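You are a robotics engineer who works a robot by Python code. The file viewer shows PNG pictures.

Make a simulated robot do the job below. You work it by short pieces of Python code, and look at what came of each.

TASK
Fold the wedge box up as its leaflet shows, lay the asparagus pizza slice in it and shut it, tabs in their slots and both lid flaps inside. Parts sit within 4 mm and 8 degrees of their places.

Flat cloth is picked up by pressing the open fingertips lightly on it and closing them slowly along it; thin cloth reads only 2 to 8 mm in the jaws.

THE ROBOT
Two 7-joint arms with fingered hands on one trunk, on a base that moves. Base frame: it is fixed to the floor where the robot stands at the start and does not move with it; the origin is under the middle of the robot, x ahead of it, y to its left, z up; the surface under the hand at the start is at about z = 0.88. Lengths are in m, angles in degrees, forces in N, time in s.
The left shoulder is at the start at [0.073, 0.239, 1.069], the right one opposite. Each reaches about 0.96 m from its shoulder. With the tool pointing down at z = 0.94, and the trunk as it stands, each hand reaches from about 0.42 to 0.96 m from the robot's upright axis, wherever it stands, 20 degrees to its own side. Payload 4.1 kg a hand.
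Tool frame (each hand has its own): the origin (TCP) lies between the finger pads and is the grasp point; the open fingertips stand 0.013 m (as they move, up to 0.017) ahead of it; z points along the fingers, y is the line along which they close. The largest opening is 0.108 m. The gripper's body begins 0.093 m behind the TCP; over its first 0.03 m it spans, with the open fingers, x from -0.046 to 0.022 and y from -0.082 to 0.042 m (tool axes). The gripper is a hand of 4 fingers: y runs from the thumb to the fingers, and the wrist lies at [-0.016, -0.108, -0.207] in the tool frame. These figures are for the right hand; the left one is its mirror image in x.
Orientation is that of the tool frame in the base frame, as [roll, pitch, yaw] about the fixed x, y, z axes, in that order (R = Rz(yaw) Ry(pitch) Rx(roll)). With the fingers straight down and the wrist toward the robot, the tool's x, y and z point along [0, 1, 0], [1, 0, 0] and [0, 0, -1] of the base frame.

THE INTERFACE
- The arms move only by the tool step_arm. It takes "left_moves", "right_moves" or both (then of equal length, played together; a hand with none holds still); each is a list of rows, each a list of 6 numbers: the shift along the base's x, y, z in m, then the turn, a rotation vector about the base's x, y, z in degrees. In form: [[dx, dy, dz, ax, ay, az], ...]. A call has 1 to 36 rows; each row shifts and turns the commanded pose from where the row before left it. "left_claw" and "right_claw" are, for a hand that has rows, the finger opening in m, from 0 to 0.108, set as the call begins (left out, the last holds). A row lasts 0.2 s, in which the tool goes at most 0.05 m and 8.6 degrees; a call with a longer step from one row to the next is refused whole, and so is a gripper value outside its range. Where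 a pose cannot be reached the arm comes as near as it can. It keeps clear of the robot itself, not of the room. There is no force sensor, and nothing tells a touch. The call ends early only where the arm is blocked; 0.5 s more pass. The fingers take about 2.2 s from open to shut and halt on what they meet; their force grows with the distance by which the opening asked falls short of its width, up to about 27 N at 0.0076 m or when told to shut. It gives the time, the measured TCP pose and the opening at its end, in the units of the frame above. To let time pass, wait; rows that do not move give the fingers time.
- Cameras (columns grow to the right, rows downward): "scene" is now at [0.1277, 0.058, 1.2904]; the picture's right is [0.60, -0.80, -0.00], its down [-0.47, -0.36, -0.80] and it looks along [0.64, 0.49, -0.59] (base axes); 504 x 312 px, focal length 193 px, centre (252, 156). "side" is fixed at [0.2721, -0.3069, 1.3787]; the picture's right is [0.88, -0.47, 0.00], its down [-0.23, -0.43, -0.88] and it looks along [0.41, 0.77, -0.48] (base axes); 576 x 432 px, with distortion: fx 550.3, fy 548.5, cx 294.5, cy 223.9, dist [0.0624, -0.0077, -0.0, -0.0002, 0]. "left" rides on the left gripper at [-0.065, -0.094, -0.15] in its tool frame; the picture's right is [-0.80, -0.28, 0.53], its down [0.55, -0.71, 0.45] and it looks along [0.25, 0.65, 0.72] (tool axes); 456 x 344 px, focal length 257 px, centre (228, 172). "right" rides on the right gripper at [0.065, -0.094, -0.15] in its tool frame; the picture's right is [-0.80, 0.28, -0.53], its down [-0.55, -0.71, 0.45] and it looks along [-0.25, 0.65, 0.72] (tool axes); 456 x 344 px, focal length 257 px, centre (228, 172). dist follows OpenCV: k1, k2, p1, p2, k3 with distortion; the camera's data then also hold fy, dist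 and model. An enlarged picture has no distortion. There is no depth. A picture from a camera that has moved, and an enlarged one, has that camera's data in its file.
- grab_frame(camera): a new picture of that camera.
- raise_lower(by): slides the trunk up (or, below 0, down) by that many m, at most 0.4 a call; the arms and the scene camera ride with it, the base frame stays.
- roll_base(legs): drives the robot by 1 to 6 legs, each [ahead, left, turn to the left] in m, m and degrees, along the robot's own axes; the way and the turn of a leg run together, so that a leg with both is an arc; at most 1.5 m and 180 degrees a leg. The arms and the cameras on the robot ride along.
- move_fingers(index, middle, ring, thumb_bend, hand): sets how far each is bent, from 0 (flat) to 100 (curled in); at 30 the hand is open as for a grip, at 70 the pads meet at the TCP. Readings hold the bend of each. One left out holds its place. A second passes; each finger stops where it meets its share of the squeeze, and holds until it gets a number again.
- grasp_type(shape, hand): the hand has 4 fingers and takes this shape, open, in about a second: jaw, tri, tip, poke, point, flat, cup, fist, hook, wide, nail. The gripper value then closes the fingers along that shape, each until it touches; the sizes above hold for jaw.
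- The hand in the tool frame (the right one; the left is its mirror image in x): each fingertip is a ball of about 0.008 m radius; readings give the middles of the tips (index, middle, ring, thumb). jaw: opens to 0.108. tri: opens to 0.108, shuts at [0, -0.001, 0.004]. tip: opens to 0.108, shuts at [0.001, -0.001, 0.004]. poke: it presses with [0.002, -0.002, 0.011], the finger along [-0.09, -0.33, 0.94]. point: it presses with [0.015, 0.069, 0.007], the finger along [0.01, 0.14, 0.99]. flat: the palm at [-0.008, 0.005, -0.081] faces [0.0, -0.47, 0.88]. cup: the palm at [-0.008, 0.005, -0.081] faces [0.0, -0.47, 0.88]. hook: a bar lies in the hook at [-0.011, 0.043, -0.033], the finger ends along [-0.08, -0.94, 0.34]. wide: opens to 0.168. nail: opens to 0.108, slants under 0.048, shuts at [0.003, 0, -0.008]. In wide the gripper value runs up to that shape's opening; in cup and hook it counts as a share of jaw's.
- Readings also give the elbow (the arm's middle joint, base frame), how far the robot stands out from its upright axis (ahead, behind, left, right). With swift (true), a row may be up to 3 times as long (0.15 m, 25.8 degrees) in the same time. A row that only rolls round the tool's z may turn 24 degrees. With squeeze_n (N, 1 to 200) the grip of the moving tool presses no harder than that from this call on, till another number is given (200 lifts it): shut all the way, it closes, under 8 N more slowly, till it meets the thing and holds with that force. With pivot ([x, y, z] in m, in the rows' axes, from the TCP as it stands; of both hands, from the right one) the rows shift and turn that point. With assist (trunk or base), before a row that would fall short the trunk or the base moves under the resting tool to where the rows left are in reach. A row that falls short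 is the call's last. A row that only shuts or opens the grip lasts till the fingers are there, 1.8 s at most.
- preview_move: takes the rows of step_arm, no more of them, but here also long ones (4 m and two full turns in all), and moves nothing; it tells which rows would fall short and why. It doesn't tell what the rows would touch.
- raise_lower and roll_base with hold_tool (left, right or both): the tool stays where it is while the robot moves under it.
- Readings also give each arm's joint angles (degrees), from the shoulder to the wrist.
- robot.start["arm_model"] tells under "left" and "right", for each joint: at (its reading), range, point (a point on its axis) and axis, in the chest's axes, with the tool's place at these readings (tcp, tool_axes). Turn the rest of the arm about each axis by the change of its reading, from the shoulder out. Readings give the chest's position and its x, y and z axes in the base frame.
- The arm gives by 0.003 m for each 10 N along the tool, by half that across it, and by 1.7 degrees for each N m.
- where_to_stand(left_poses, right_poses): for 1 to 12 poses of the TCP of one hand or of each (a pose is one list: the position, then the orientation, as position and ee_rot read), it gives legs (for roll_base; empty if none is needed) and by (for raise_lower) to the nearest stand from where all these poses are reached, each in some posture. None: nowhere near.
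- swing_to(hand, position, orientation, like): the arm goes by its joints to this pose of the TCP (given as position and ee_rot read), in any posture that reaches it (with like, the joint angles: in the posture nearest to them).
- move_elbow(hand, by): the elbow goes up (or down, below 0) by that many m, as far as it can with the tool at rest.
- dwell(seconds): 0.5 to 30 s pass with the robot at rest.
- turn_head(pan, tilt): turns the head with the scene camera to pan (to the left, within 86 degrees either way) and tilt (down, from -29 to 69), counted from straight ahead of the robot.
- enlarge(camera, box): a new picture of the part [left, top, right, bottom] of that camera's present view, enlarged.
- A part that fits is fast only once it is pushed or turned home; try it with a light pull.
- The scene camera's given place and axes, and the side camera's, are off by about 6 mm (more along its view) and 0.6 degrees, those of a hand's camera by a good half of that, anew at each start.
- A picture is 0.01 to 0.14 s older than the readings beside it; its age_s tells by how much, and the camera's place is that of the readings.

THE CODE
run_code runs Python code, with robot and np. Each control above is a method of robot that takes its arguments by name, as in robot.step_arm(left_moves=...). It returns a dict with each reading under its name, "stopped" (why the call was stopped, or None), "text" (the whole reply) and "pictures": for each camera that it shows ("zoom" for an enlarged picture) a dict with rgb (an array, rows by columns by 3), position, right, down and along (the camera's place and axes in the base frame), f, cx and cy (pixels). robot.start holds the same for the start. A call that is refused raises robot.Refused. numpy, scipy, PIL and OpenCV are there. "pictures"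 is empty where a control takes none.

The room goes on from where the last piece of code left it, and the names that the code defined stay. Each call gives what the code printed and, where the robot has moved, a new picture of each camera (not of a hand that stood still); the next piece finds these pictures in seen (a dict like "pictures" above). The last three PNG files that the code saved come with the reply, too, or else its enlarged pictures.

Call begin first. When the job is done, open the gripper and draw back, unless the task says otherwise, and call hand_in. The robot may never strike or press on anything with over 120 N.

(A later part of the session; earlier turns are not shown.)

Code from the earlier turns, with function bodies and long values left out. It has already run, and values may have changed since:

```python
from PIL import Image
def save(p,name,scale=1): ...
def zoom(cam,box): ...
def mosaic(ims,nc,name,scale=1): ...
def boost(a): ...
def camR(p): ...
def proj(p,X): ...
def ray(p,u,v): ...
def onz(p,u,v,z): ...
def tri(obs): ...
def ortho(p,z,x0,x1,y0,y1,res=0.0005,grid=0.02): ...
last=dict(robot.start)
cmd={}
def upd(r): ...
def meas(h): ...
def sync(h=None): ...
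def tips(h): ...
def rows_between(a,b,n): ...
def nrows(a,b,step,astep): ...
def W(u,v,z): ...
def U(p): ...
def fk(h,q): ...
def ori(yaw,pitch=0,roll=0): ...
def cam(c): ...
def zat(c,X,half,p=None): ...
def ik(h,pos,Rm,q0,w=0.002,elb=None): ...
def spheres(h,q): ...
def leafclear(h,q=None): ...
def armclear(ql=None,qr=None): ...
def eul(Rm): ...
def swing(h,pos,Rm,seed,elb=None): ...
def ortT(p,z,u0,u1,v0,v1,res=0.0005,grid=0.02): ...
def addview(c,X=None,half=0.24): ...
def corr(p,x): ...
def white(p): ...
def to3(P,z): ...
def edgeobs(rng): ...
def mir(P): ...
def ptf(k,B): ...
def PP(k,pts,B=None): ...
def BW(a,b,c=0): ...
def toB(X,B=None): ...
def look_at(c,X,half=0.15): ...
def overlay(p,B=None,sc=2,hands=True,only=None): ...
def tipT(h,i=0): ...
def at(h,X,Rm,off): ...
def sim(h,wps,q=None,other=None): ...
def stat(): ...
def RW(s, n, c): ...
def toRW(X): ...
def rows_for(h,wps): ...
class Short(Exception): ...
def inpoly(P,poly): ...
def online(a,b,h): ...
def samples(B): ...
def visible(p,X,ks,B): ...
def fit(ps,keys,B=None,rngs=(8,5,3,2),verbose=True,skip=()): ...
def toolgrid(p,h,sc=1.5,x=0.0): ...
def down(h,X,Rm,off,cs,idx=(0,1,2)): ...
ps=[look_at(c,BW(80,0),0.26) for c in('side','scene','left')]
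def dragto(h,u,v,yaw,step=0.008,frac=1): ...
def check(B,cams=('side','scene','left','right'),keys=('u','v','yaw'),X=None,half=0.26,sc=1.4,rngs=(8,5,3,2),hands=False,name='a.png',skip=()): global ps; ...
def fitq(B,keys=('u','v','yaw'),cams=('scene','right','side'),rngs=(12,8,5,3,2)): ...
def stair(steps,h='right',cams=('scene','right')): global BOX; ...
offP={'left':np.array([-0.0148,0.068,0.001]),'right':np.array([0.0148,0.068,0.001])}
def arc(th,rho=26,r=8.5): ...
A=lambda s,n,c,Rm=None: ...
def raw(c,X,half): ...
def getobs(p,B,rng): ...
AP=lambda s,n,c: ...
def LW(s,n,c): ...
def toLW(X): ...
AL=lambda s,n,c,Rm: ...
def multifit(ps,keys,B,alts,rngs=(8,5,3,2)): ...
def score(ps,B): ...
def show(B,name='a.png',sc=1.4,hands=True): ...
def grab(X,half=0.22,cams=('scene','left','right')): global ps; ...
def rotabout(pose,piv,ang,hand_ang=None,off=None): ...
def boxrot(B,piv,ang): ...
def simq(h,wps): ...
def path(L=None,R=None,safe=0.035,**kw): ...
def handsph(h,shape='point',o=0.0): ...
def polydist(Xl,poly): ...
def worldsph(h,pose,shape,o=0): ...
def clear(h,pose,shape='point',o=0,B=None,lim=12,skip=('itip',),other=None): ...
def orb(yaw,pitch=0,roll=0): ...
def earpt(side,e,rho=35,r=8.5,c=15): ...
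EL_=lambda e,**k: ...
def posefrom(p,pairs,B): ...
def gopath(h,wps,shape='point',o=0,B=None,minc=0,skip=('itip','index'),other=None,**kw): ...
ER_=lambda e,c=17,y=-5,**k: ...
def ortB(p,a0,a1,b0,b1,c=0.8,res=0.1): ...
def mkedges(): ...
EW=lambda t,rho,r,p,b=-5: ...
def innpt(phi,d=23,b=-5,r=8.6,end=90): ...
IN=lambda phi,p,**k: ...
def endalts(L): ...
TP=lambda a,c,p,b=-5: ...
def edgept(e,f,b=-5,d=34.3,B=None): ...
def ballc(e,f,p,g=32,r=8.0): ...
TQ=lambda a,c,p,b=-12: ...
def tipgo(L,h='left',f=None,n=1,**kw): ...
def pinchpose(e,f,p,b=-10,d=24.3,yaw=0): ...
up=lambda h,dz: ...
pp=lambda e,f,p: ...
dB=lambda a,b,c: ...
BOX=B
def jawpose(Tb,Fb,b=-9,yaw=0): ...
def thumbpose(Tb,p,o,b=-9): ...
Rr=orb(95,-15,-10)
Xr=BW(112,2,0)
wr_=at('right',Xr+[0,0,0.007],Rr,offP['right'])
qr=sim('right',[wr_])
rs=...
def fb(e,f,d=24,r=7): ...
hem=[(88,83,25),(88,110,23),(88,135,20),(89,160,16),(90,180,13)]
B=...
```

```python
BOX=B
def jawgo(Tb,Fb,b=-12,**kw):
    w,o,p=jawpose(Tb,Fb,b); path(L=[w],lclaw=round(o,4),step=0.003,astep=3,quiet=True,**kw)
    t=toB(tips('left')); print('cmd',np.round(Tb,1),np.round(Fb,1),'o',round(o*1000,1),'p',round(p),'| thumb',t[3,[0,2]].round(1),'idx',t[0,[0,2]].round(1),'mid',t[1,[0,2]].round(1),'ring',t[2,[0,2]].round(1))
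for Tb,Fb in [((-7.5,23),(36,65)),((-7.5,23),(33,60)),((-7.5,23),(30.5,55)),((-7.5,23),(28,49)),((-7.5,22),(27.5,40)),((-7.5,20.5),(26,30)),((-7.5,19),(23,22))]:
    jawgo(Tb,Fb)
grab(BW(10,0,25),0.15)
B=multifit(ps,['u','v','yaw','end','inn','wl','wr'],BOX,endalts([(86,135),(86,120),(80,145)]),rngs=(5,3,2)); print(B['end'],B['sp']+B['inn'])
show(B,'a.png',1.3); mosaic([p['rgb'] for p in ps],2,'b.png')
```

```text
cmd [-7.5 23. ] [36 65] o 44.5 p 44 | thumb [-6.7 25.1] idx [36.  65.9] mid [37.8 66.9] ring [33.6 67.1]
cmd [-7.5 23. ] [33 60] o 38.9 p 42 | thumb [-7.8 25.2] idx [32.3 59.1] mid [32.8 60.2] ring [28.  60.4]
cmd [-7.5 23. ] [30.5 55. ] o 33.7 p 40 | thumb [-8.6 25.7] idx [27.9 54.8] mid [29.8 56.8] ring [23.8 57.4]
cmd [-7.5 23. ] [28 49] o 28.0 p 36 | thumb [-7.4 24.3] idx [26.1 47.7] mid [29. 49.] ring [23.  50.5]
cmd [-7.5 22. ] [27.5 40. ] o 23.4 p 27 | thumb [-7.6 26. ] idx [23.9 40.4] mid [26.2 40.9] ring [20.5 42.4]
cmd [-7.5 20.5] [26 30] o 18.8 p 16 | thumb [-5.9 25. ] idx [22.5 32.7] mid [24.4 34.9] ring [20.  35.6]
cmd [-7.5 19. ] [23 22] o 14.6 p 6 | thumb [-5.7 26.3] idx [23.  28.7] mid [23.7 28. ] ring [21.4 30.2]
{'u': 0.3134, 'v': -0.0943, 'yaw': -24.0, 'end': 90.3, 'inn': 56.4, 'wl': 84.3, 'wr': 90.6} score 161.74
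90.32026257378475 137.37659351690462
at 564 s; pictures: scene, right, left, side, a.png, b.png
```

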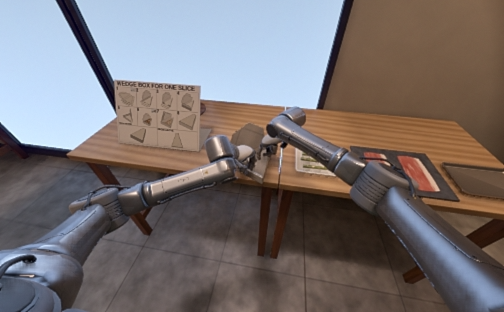

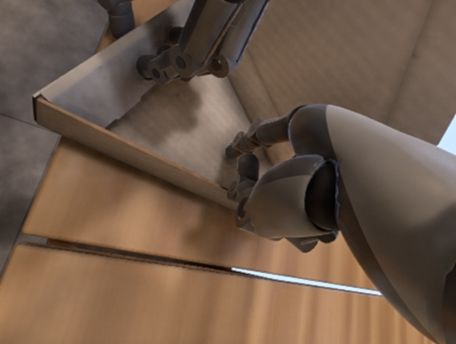

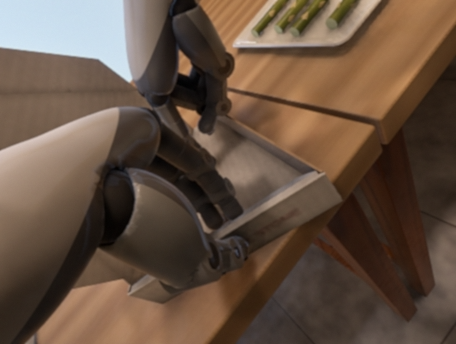

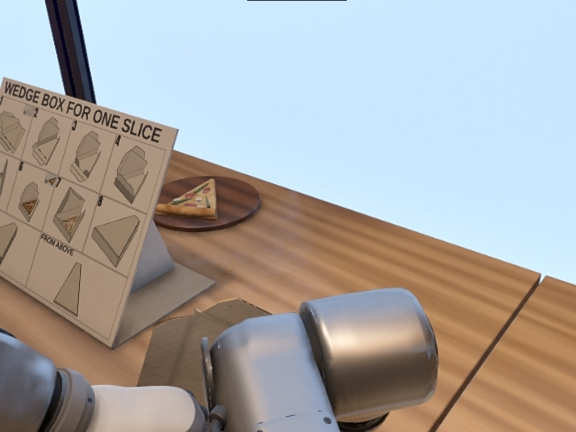

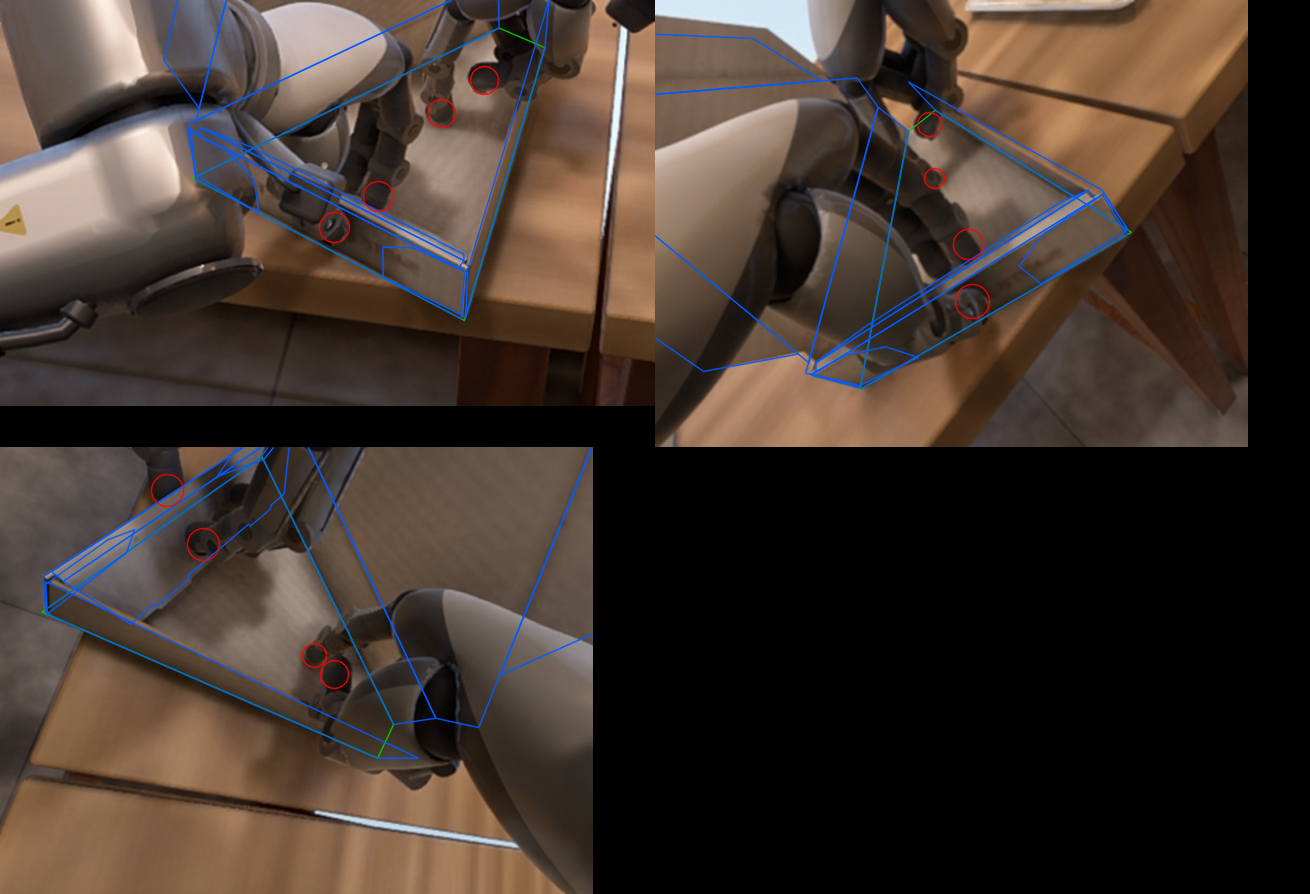

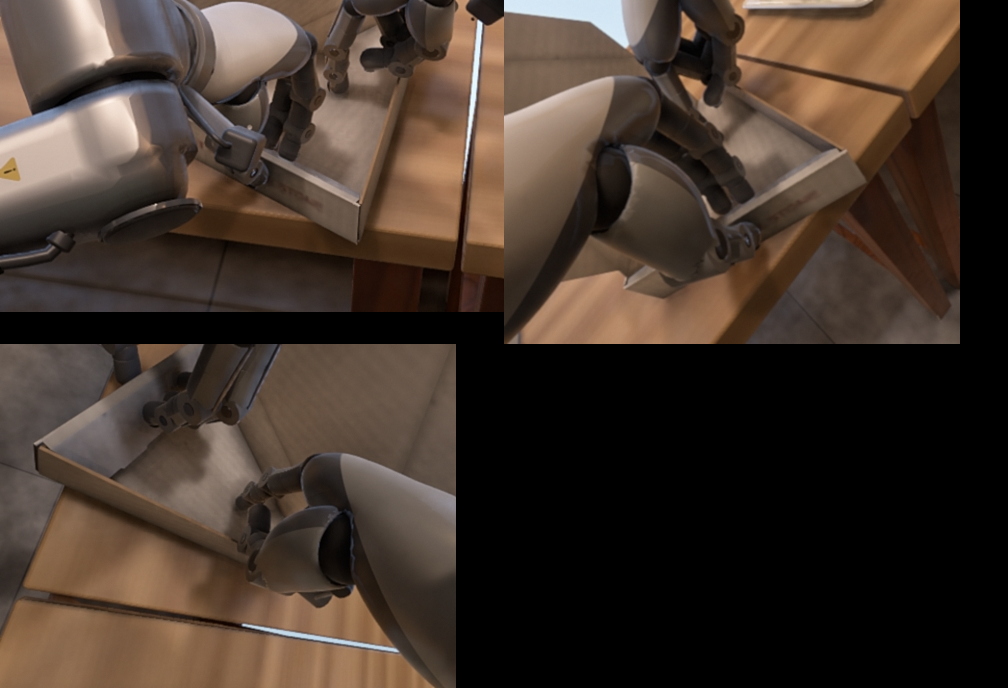

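```python
B=multifit(ps,['wl','lid'],B,[{'wl':90,'lid':3},{'wl':95,'lid':0},{'wl':86,'lid':5}],rngs=(5,3,2))
print(clear('right',cmd['right'],'point',0,B,lim=25), clear('left',cmd['left'],'jaw',0.015,B,lim=25,other=('right',cmd['right'],'point')))
BOX=B
for Tb,Fb in [((-7.5,17),(19,17)),((-7.5,15),(15,13))]:
    jawgo(Tb,Fb)
grab(BW(10,0,20),0.13)
B=multifit(ps,['u','v','yaw','end','inn','wl','wr'],BOX,endalts([(88,160),(88,170),(85,150)]),rngs=(5,3,2)); print(B['end'],B['sp']+B['inn'])
show(B,'a.png',1.3); mosaic([p['rgb'] for p in ps],2,'b.png')
```

```text
{'wl': 88.4, 'lid': 7.0} score 173.51
{'floor': ('index', 9), 'wr': ('thumb', 0), 'lid': ('ring', 21), 'fs': ('ring', 21), 'table': ('index', 11)} {'floor': ('ttip', 12), 'er': ('ttip', 18), 'end': ('ttip', -1), 'sp': ('ttip', 7), 'inn': ('mtip', -6), 'table': ('ttip', 13)}
cmd [-7.5 17. ] [19 17] o 10.5 p 0 | thumb [-5.  24.8] idx [22.2 24.8] mid [22.8 24. ] ring [20.  27.3]
cmd [-7.5 15. ] [15 13] o 6.6 p -5 | thumb [-5.5 24.4] idx [19.9 20.6] mid [22.1 21.1] ring [19.7 24.6]
{'u': 0.3147, 'v': -0.0951, 'yaw': -24.1, 'end': 90.3, 'inn': 59.9, 'wl': 89.9, 'wr': 93.5} score 156.5
90.25265994369448 155.89662882466246
at 566 s; pictures: scene, right, left, side, a.png, b.png
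```

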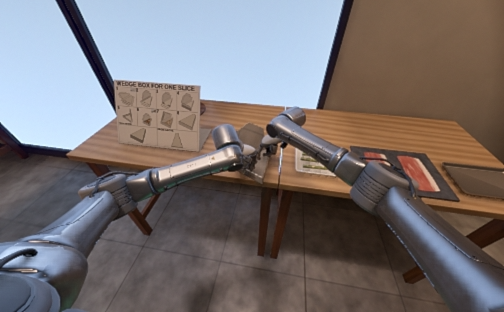

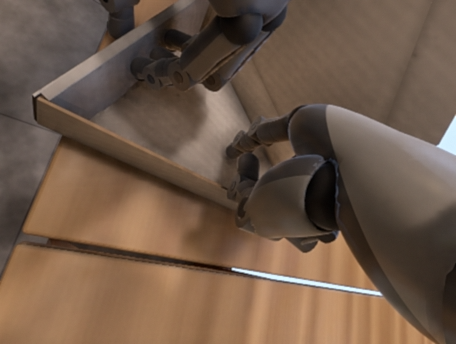

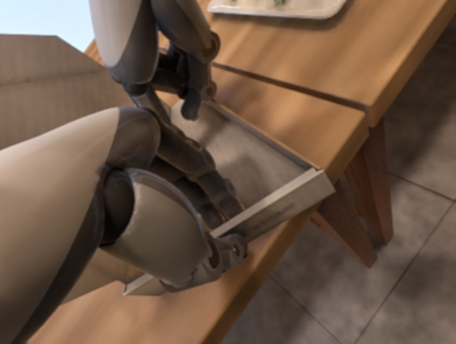

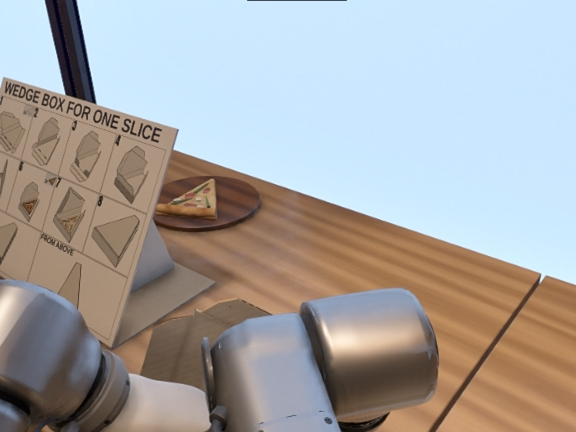

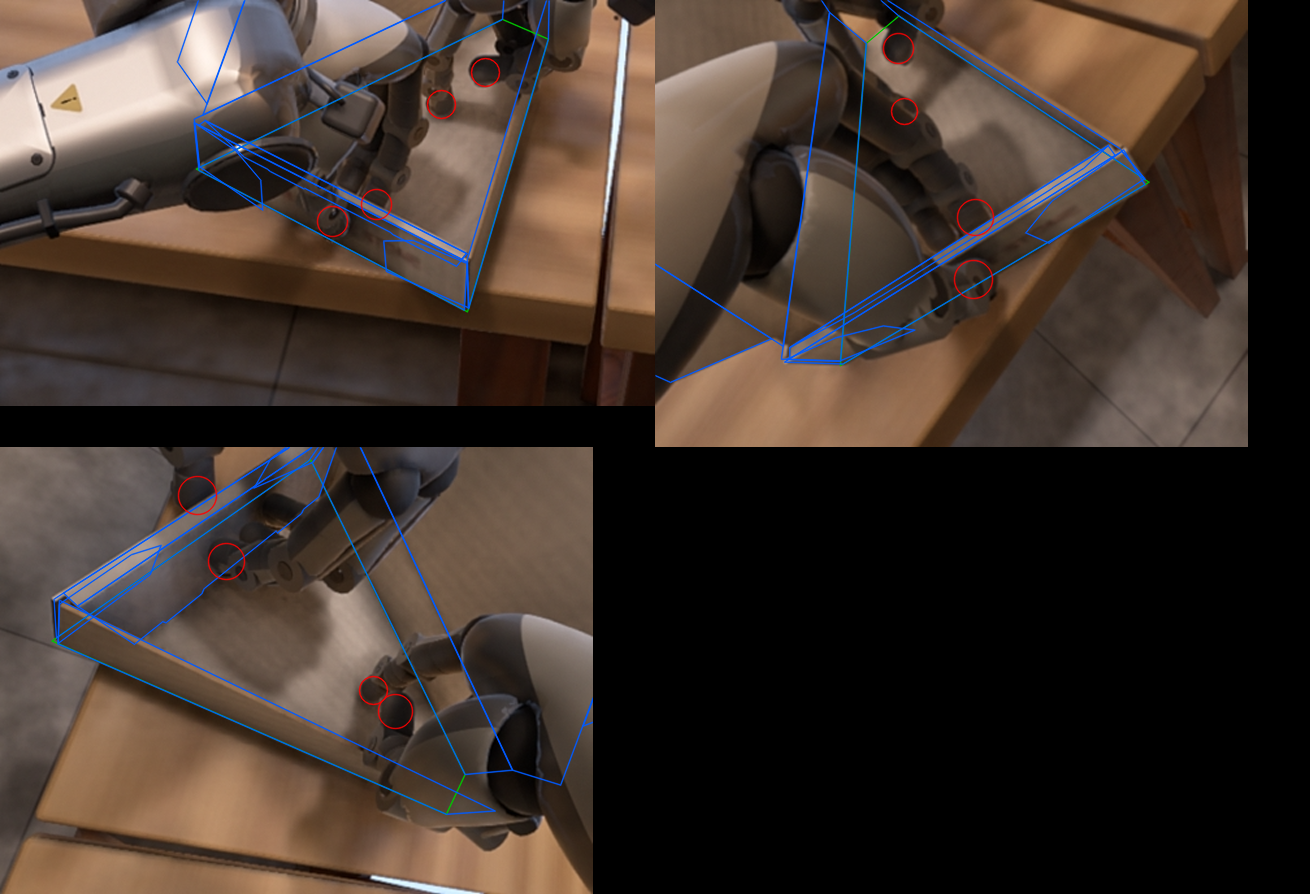

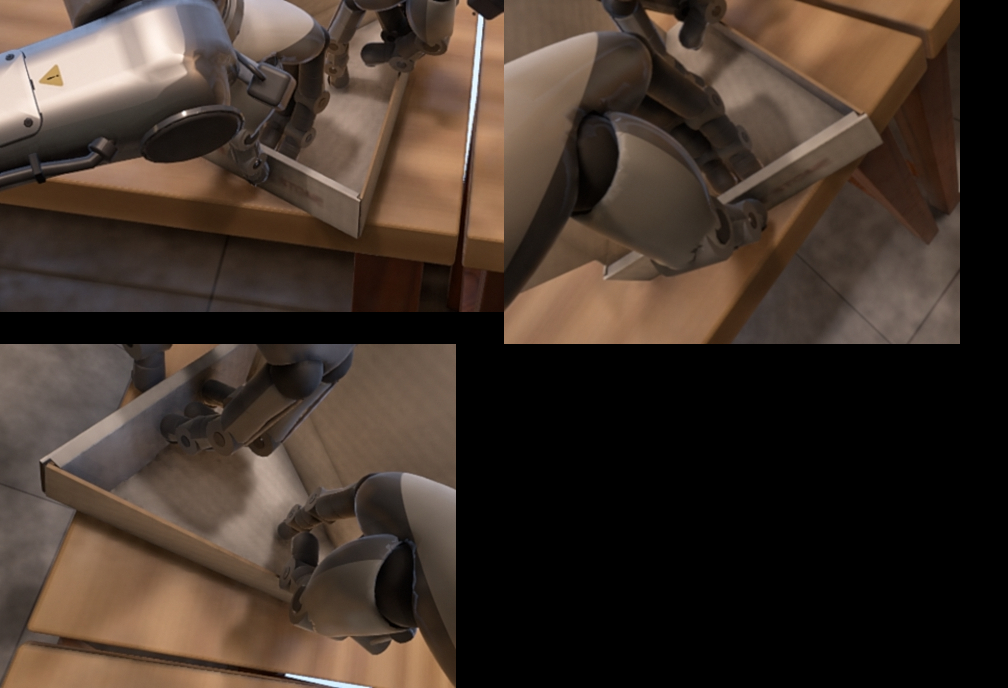

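```python
w,o,p=jawpose((-7.5,22),(12,19),-12)
path(L=[w],lclaw=0.0,step=0.003,astep=3,quiet=True,squeeze_n=25); upd(robot.dwell(seconds=1))
print(last['left_opening'],toB(tips('left')).round(1).tolist())
grab(BW(10,0,20),0.13)
B=multifit(ps,['u','v','yaw','end','inn','wl','wr'],BOX,endalts([(90,180),(88,170),(90,160)]),rngs=(5,3,2)); print(B['end'],B['sp']+B['inn'])
show(B,'a.png',1.3); save(look_at('right',BW(8,-30,10),0.06)['rgb'],'b.png')
```

```text
0.0161 [[17.3, -19.3, 22.0], [18.8, 1.1, 22.3], [16.6, 16.9, 26.1], [-8.6, -9.2, 27.4]]
{'u': 0.3131, 'v': -0.0956, 'yaw': -23.7, 'end': 87.8, 'inn': 81.5, 'wl': 92.3, 'wr': 95.4} score 123.07
87.78944964436955 189.4587980173749
at 568 s; pictures: scene, right, left, side, a.png, b.png
```

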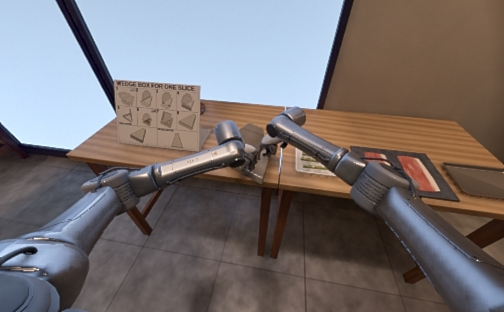

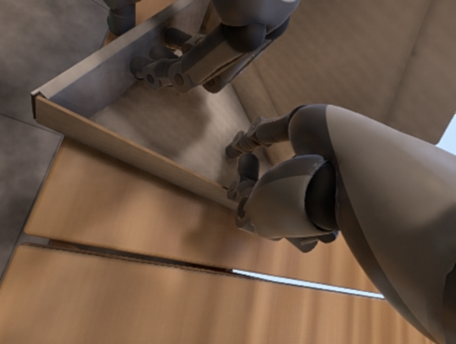

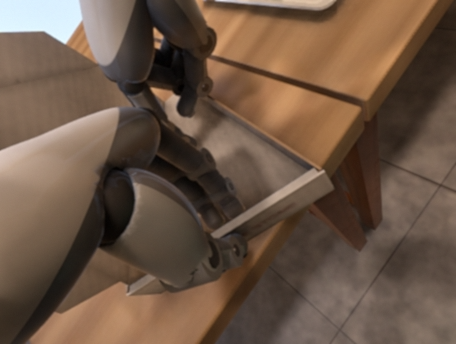

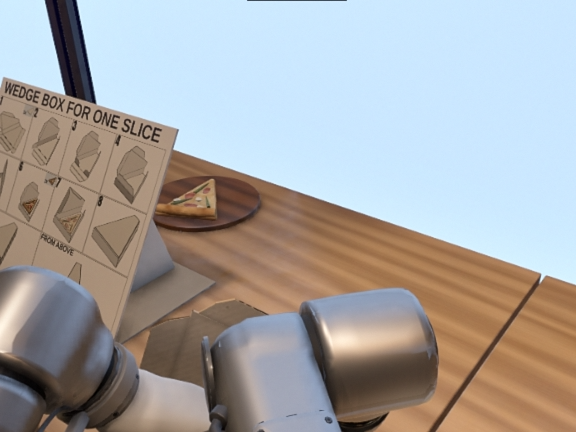

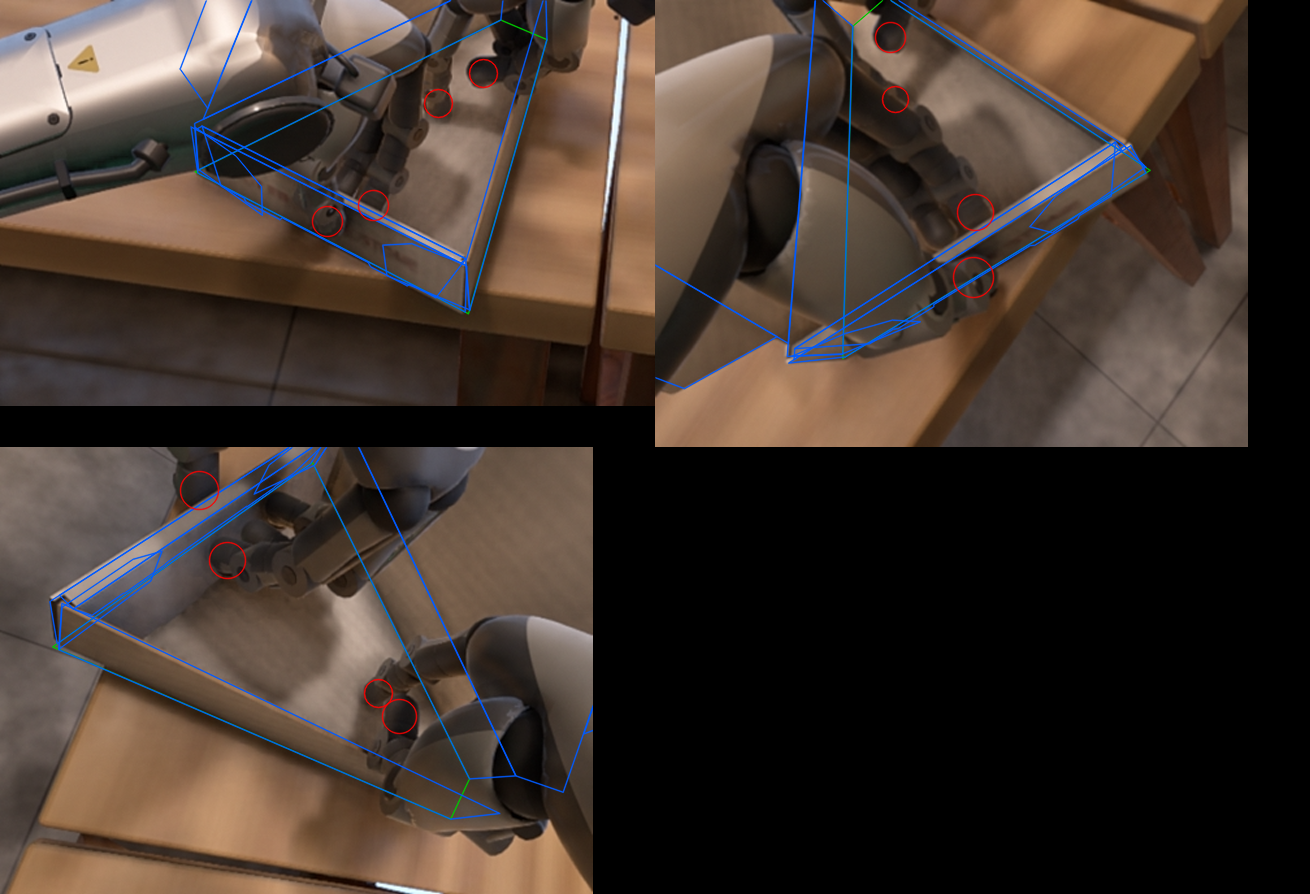

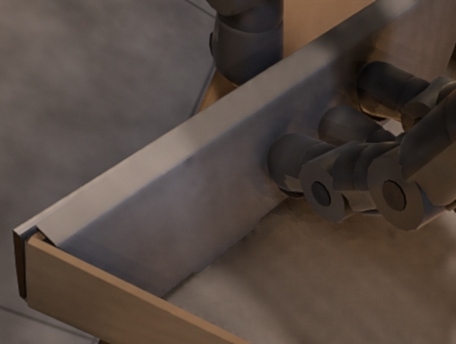

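```python
ps=[look_at('right',BW(10,-55,15),0.045),look_at('left',BW(3,-70,25),0.04),look_at('scene',BW(3,-70,25),0.045),look_at('right',BW(10,-10,15),0.10)]
B=multifit(ps,['u','v','yaw','end','sp','inn','wr'],BOX,[dict(end=88,sp=105,inn=55),dict(end=88,sp=115,inn=48),dict(end=88,sp=92,inn=68)],rngs=(8,5,3,2))
show(B,'a.png',1.6,hands=False); mosaic([np.array(Image.fromarray(np.clip(p['rgb']*1.5,0,255).astype('uint8')).resize((912,688),Image.BICUBIC)) for p in ps],2,'b.png')
print(toB(PP('inn',[[-77.3,-40,0],[-41,-40,0]],B)).round(1))
```

```text
{'u': 0.312, 'v': -0.0942, 'yaw': -23.9, 'end': 90.7, 'sp': 7.5, 'inn': 132.7, 'wr': 93.8} score 108.77
[[ 22.9 -40.4  12.8]
 [ -0.  -40.5  40.9]]
at 568 s; pictures: a.png, b.png
```

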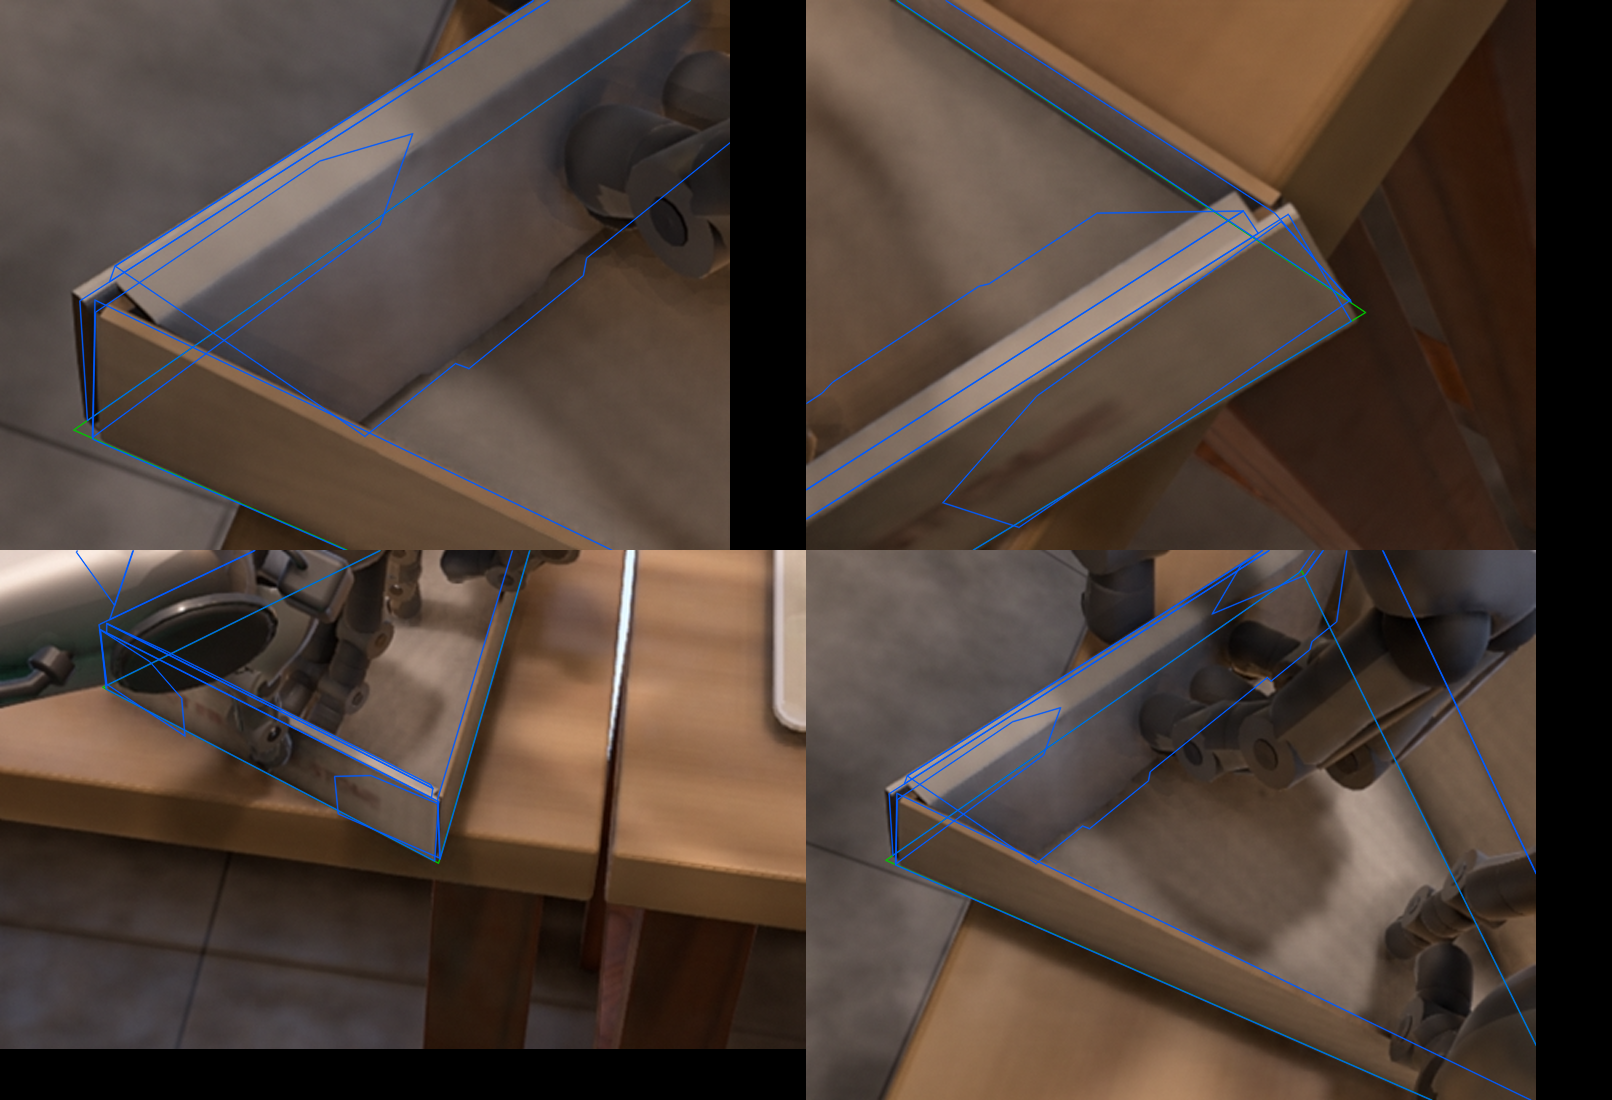

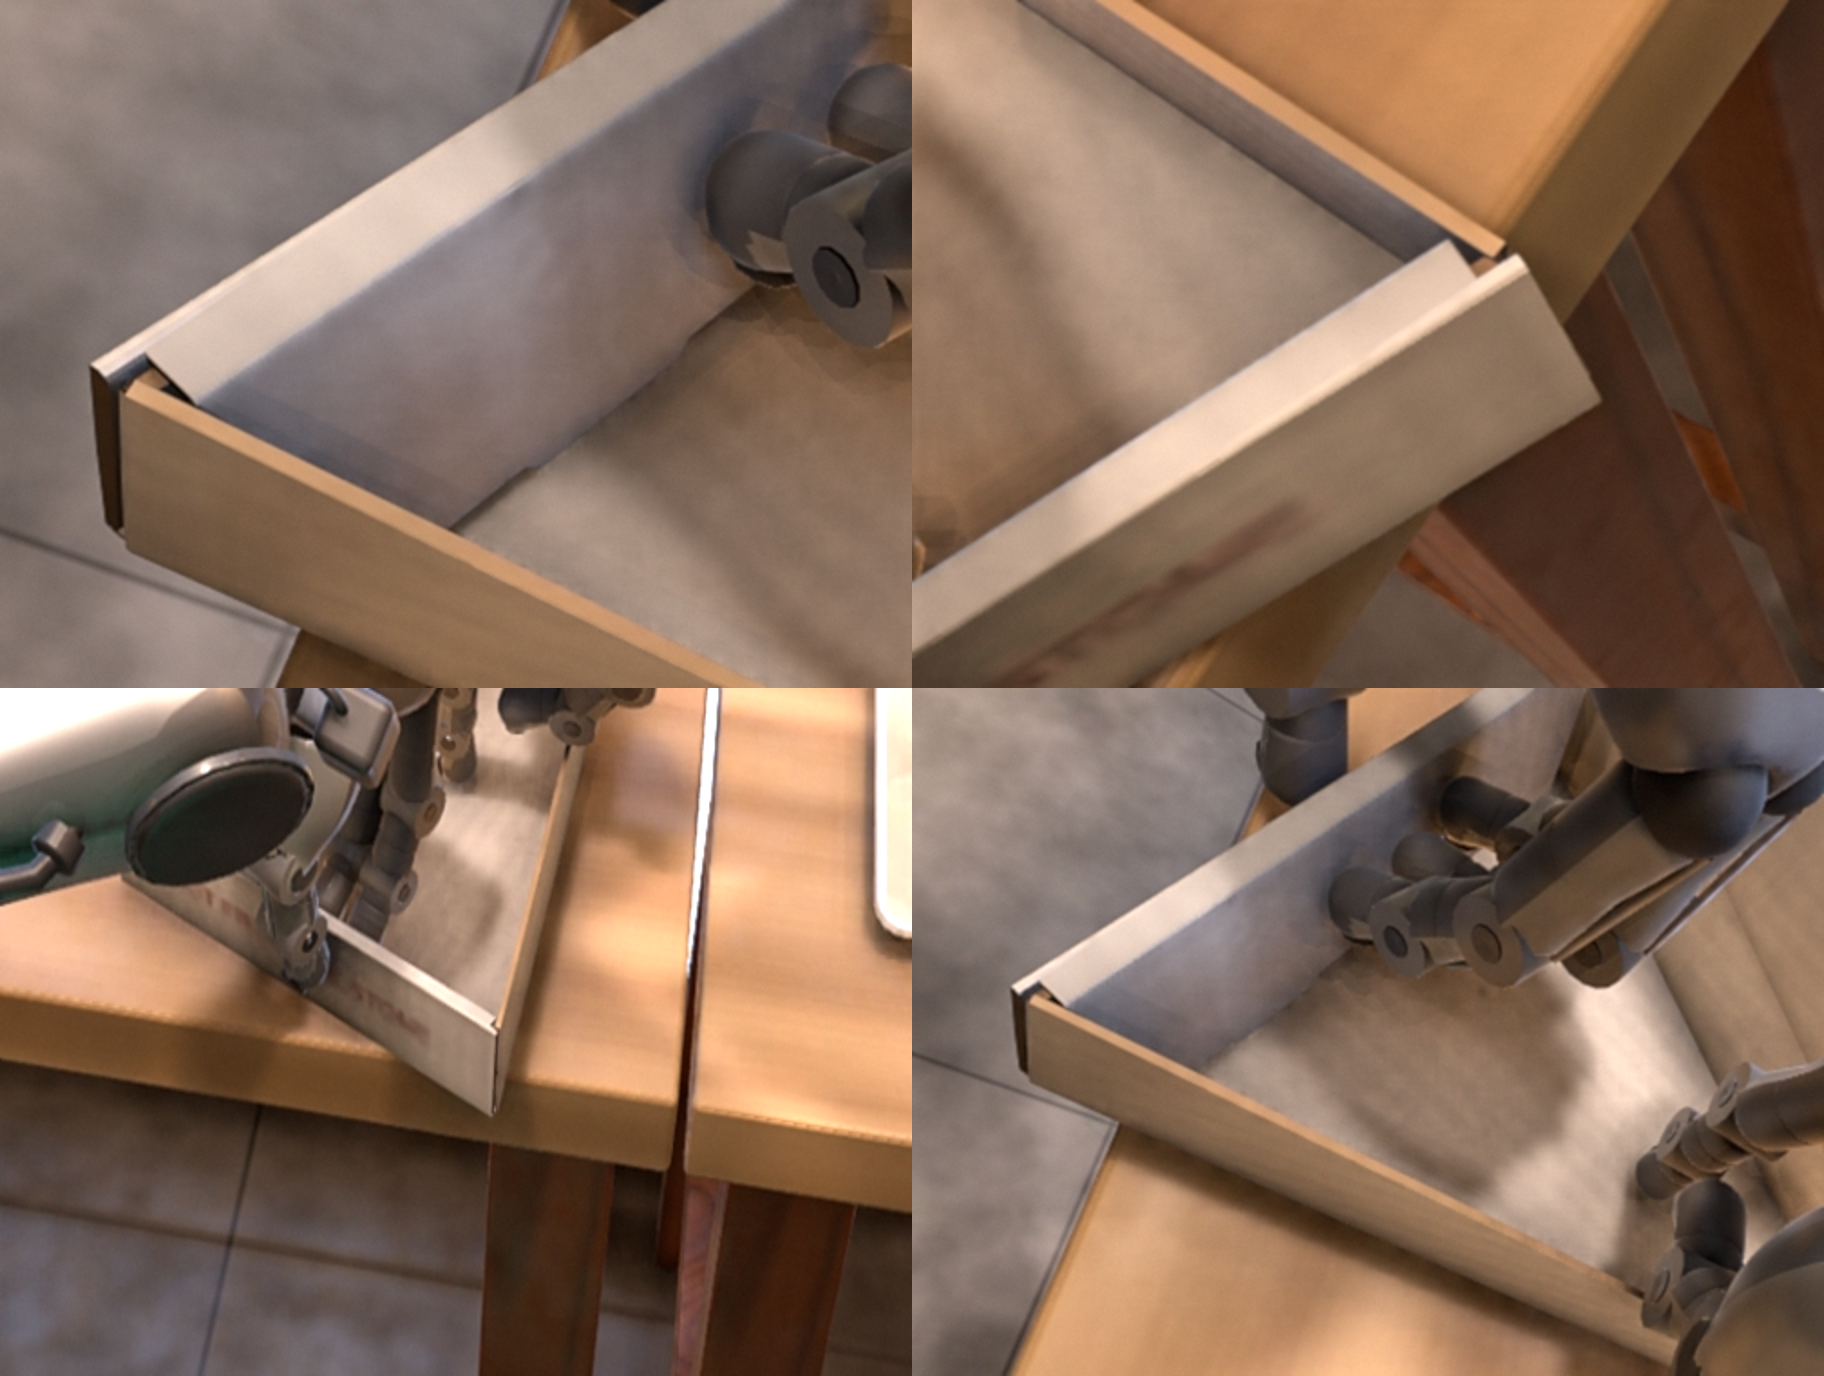

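```python
def lp(a,c,p,b=-12): return at('left',BW(a,b,c),orb(0,p),[0,0,0.003])
def rep(): 
    t=toB(tips('left')); print(last['left_opening'],'thumb',t[3,[0,2]].round(1),'idx',t[0,[0,2]].round(1),'mid',t[1,[0,2]].round(1),'ring',t[2,[0,2]].round(1),'R',toB(tips('right'))[0].round(1))
for x in [(3,24,-5),(3,27,2),(3,28,10)]:
    path(L=[lp(*x)],lclaw=0.0,squeeze_n=200,step=0.002,astep=3,quiet=True); print(x,end=' '); rep()
ps=[look_at('right',BW(10,-45,15),0.06),look_at('left',BW(3,-60,25),0.06)]
big=lambda p,g=1.5,s=2: np.array(Image.fromarray(np.clip(p['rgb']*g,0,255).astype('uint8')).resize((int(p['rgb'].shape[1]*s),int(p['rgb'].shape[0]*s)),Image.BICUBIC))
mosaic([big(p) for p in ps],2,'b.png')
```

```text
(3, 24, -5) 0.0135 thumb [-9.1 28.8] idx [15.6 23.3] mid [16.6 24.7] ring [14.6 28.6] R [114.2   1.3   7.2]
(3, 27, 2) 0.0094 thumb [-8. 30.] idx [14.3 28.3] mid [15.9 29.4] ring [13.7 32.6] R [112.8   1.2   6.5]
(3, 28, 10) 0.0069 thumb [-6.  26.7] idx [12.9 28.4] mid [13.4 28.8] ring [11.6 32.7] R [112.1   1.5   6.7]
at 572 s; pictures: scene, left, side, b.png
```

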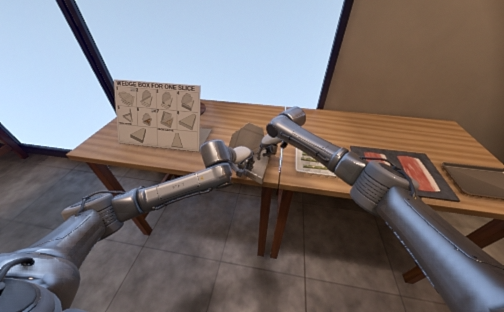

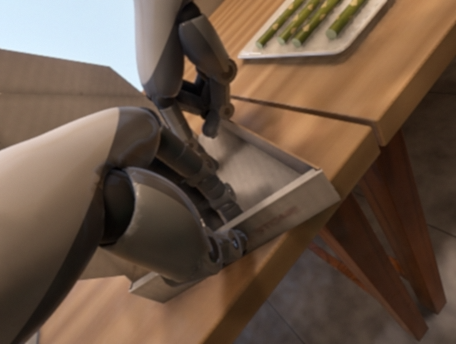

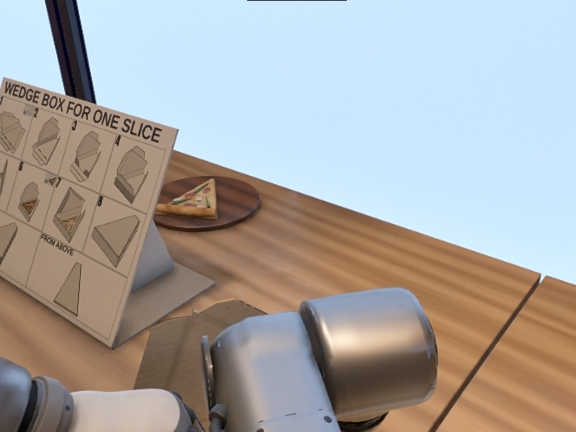

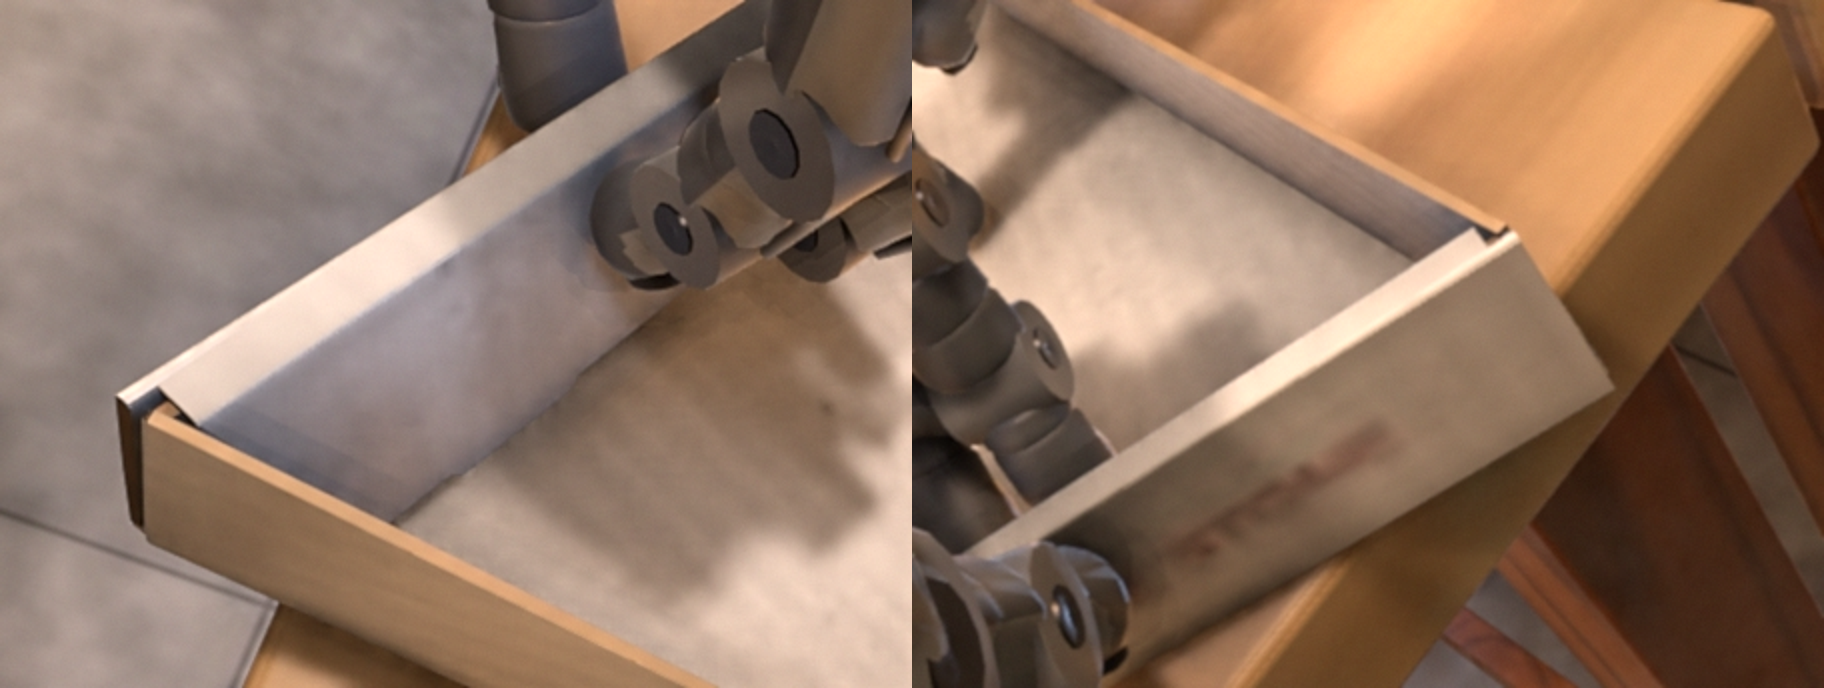

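```python
for Tb,Fb in [((-8,26),(19,28)),((-8,25),(25,28)),((-8,24),(30,28))]:
    jawgo(Tb,Fb)
grab(BW(10,-10,20),0.11)
def show2(B=None,cams=('right','left'),X=None,half=0.06):
    global ps
    ps=[look_at(c,BW(10,-45,15) if X is None else X,half) for c in cams]
    mosaic([big(p) if B is None else overlay(dict(p,rgb=np.clip(p['rgb']*1.5,0,255).astype('uint8')),B,sc=2,hands=False) for p in ps],2,'b.png')
for f in (120,140,160):
    Bq=fit(ps,['u','v','yaw','end','inn','wr'],dict(BOX,end=88,sp=f*0.66,inn=f*0.34),rngs=(5,3,2),verbose=False); print({k:round(Bq[k],4) for k in ['u','v','yaw','end','sp','inn','wr']},score(ps,Bq))
show2()
```

```text
cmd [-8 26] [19 28] o 11.1 p 4 | thumb [-5.3 28.2] idx [20.1 27.9] mid [20.1 28.7] ring [19. 33.]
cmd [-8 25] [25 28] o 17.1 p 5 | thumb [-5.8 29.1] idx [24.8 29. ] mid [25.8 29.4] ring [23.5 32.9]
cmd [-8 24] [30 28] o 22.2 p 6 | thumb [-6.9 25.3] idx [31.2 27.6] mid [31.6 28.4] ring [30.5 32.5]
{'u': 0.3136, 'v': -0.0945, 'yaw': -23.8561, 'end': 87.2472, 'sp': 79.2, 'inn': 45.494, 'wr': 92.8378} 150.88829338801864
{'u': 0.3141, 'v': -0.0946, 'yaw': -23.8871, 'end': 85.8698, 'sp': 92.4, 'inn': 50.6433, 'wr': 92.9832} 146.59110129790216
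{'u': 0.3148, 'v': -0.0942, 'yaw': -23.9392, 'end': 84.7994, 'sp': 105.6, 'inn': 48.8468, 'wr': 92.3667} 123.98900060387292
at 575 s; pictures: scene, right, left, side, b.png
```

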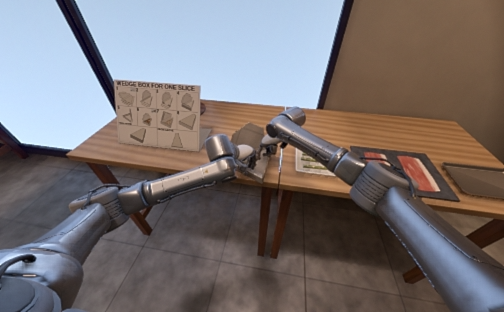

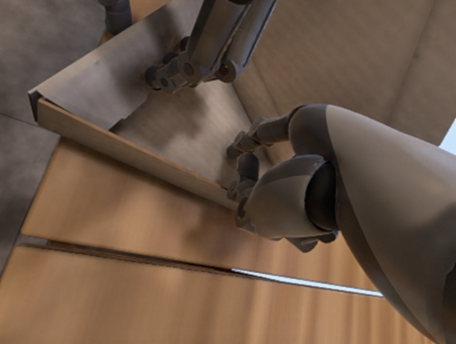

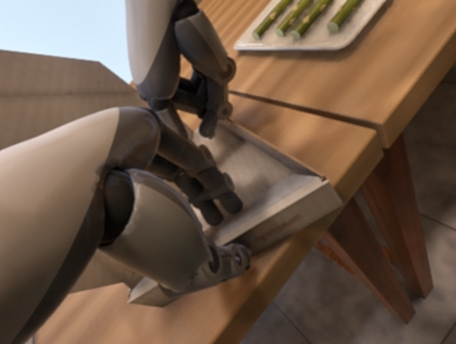

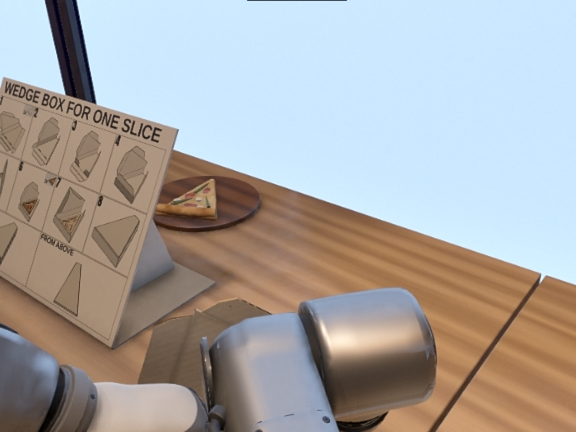

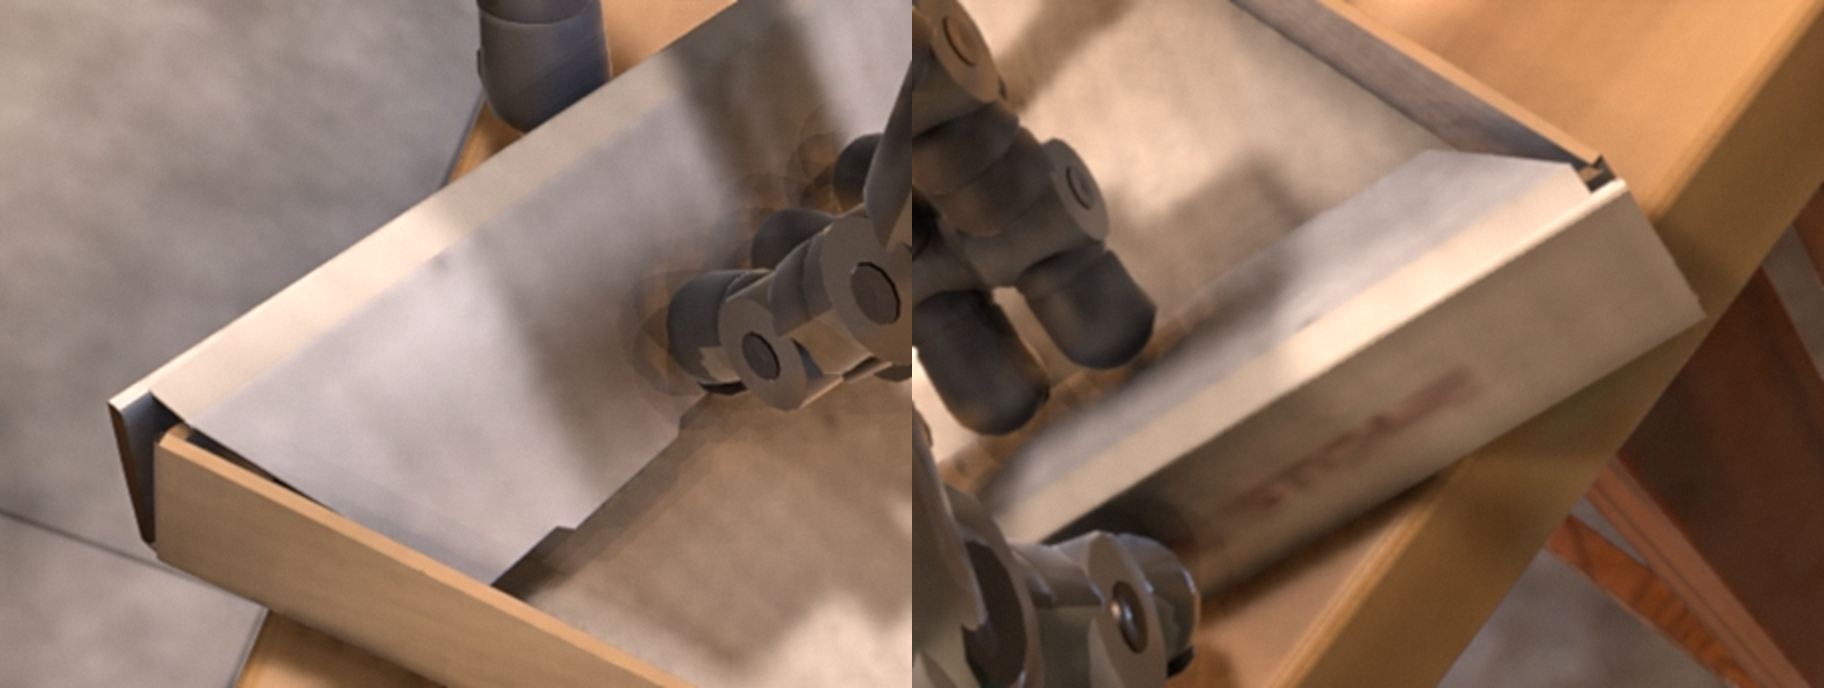

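```python
BOX=dict(BOX,u=0.3139,v=-0.0946,yaw=-23.9,end=87,sp=95,inn=35,wl=90,wr=92)
for Tb,Fb in [((-8.5,18),(33.5,23)),((-8,17),(30.5,17)),((-8,16),(26,11))]:
    jawgo(Tb,Fb,b=-10)
show2(X=BW(15,-35,12),half=0.07)
```

```text
cmd [-8.5 18. ] [33.5 23. ] o 26.3 p 7 | thumb [-7.4 19.1] idx [33.7 22.9] mid [34.2 23.2] ring [35. 27.]
cmd [-8 17] [30.5 17. ] o 22.5 p 0 | thumb [-4.9 18.8] idx [27.8 17.6] mid [29.2 17.1] ring [26.3 21.4]
cmd [-8 16] [26 11] o 18.4 p -8 | thumb [-6.2 21.2] idx [24.8 15.9] mid [27.4 14.8] ring [23.7 18.6]
at 578 s; pictures: scene, right, left, side, b.png
```

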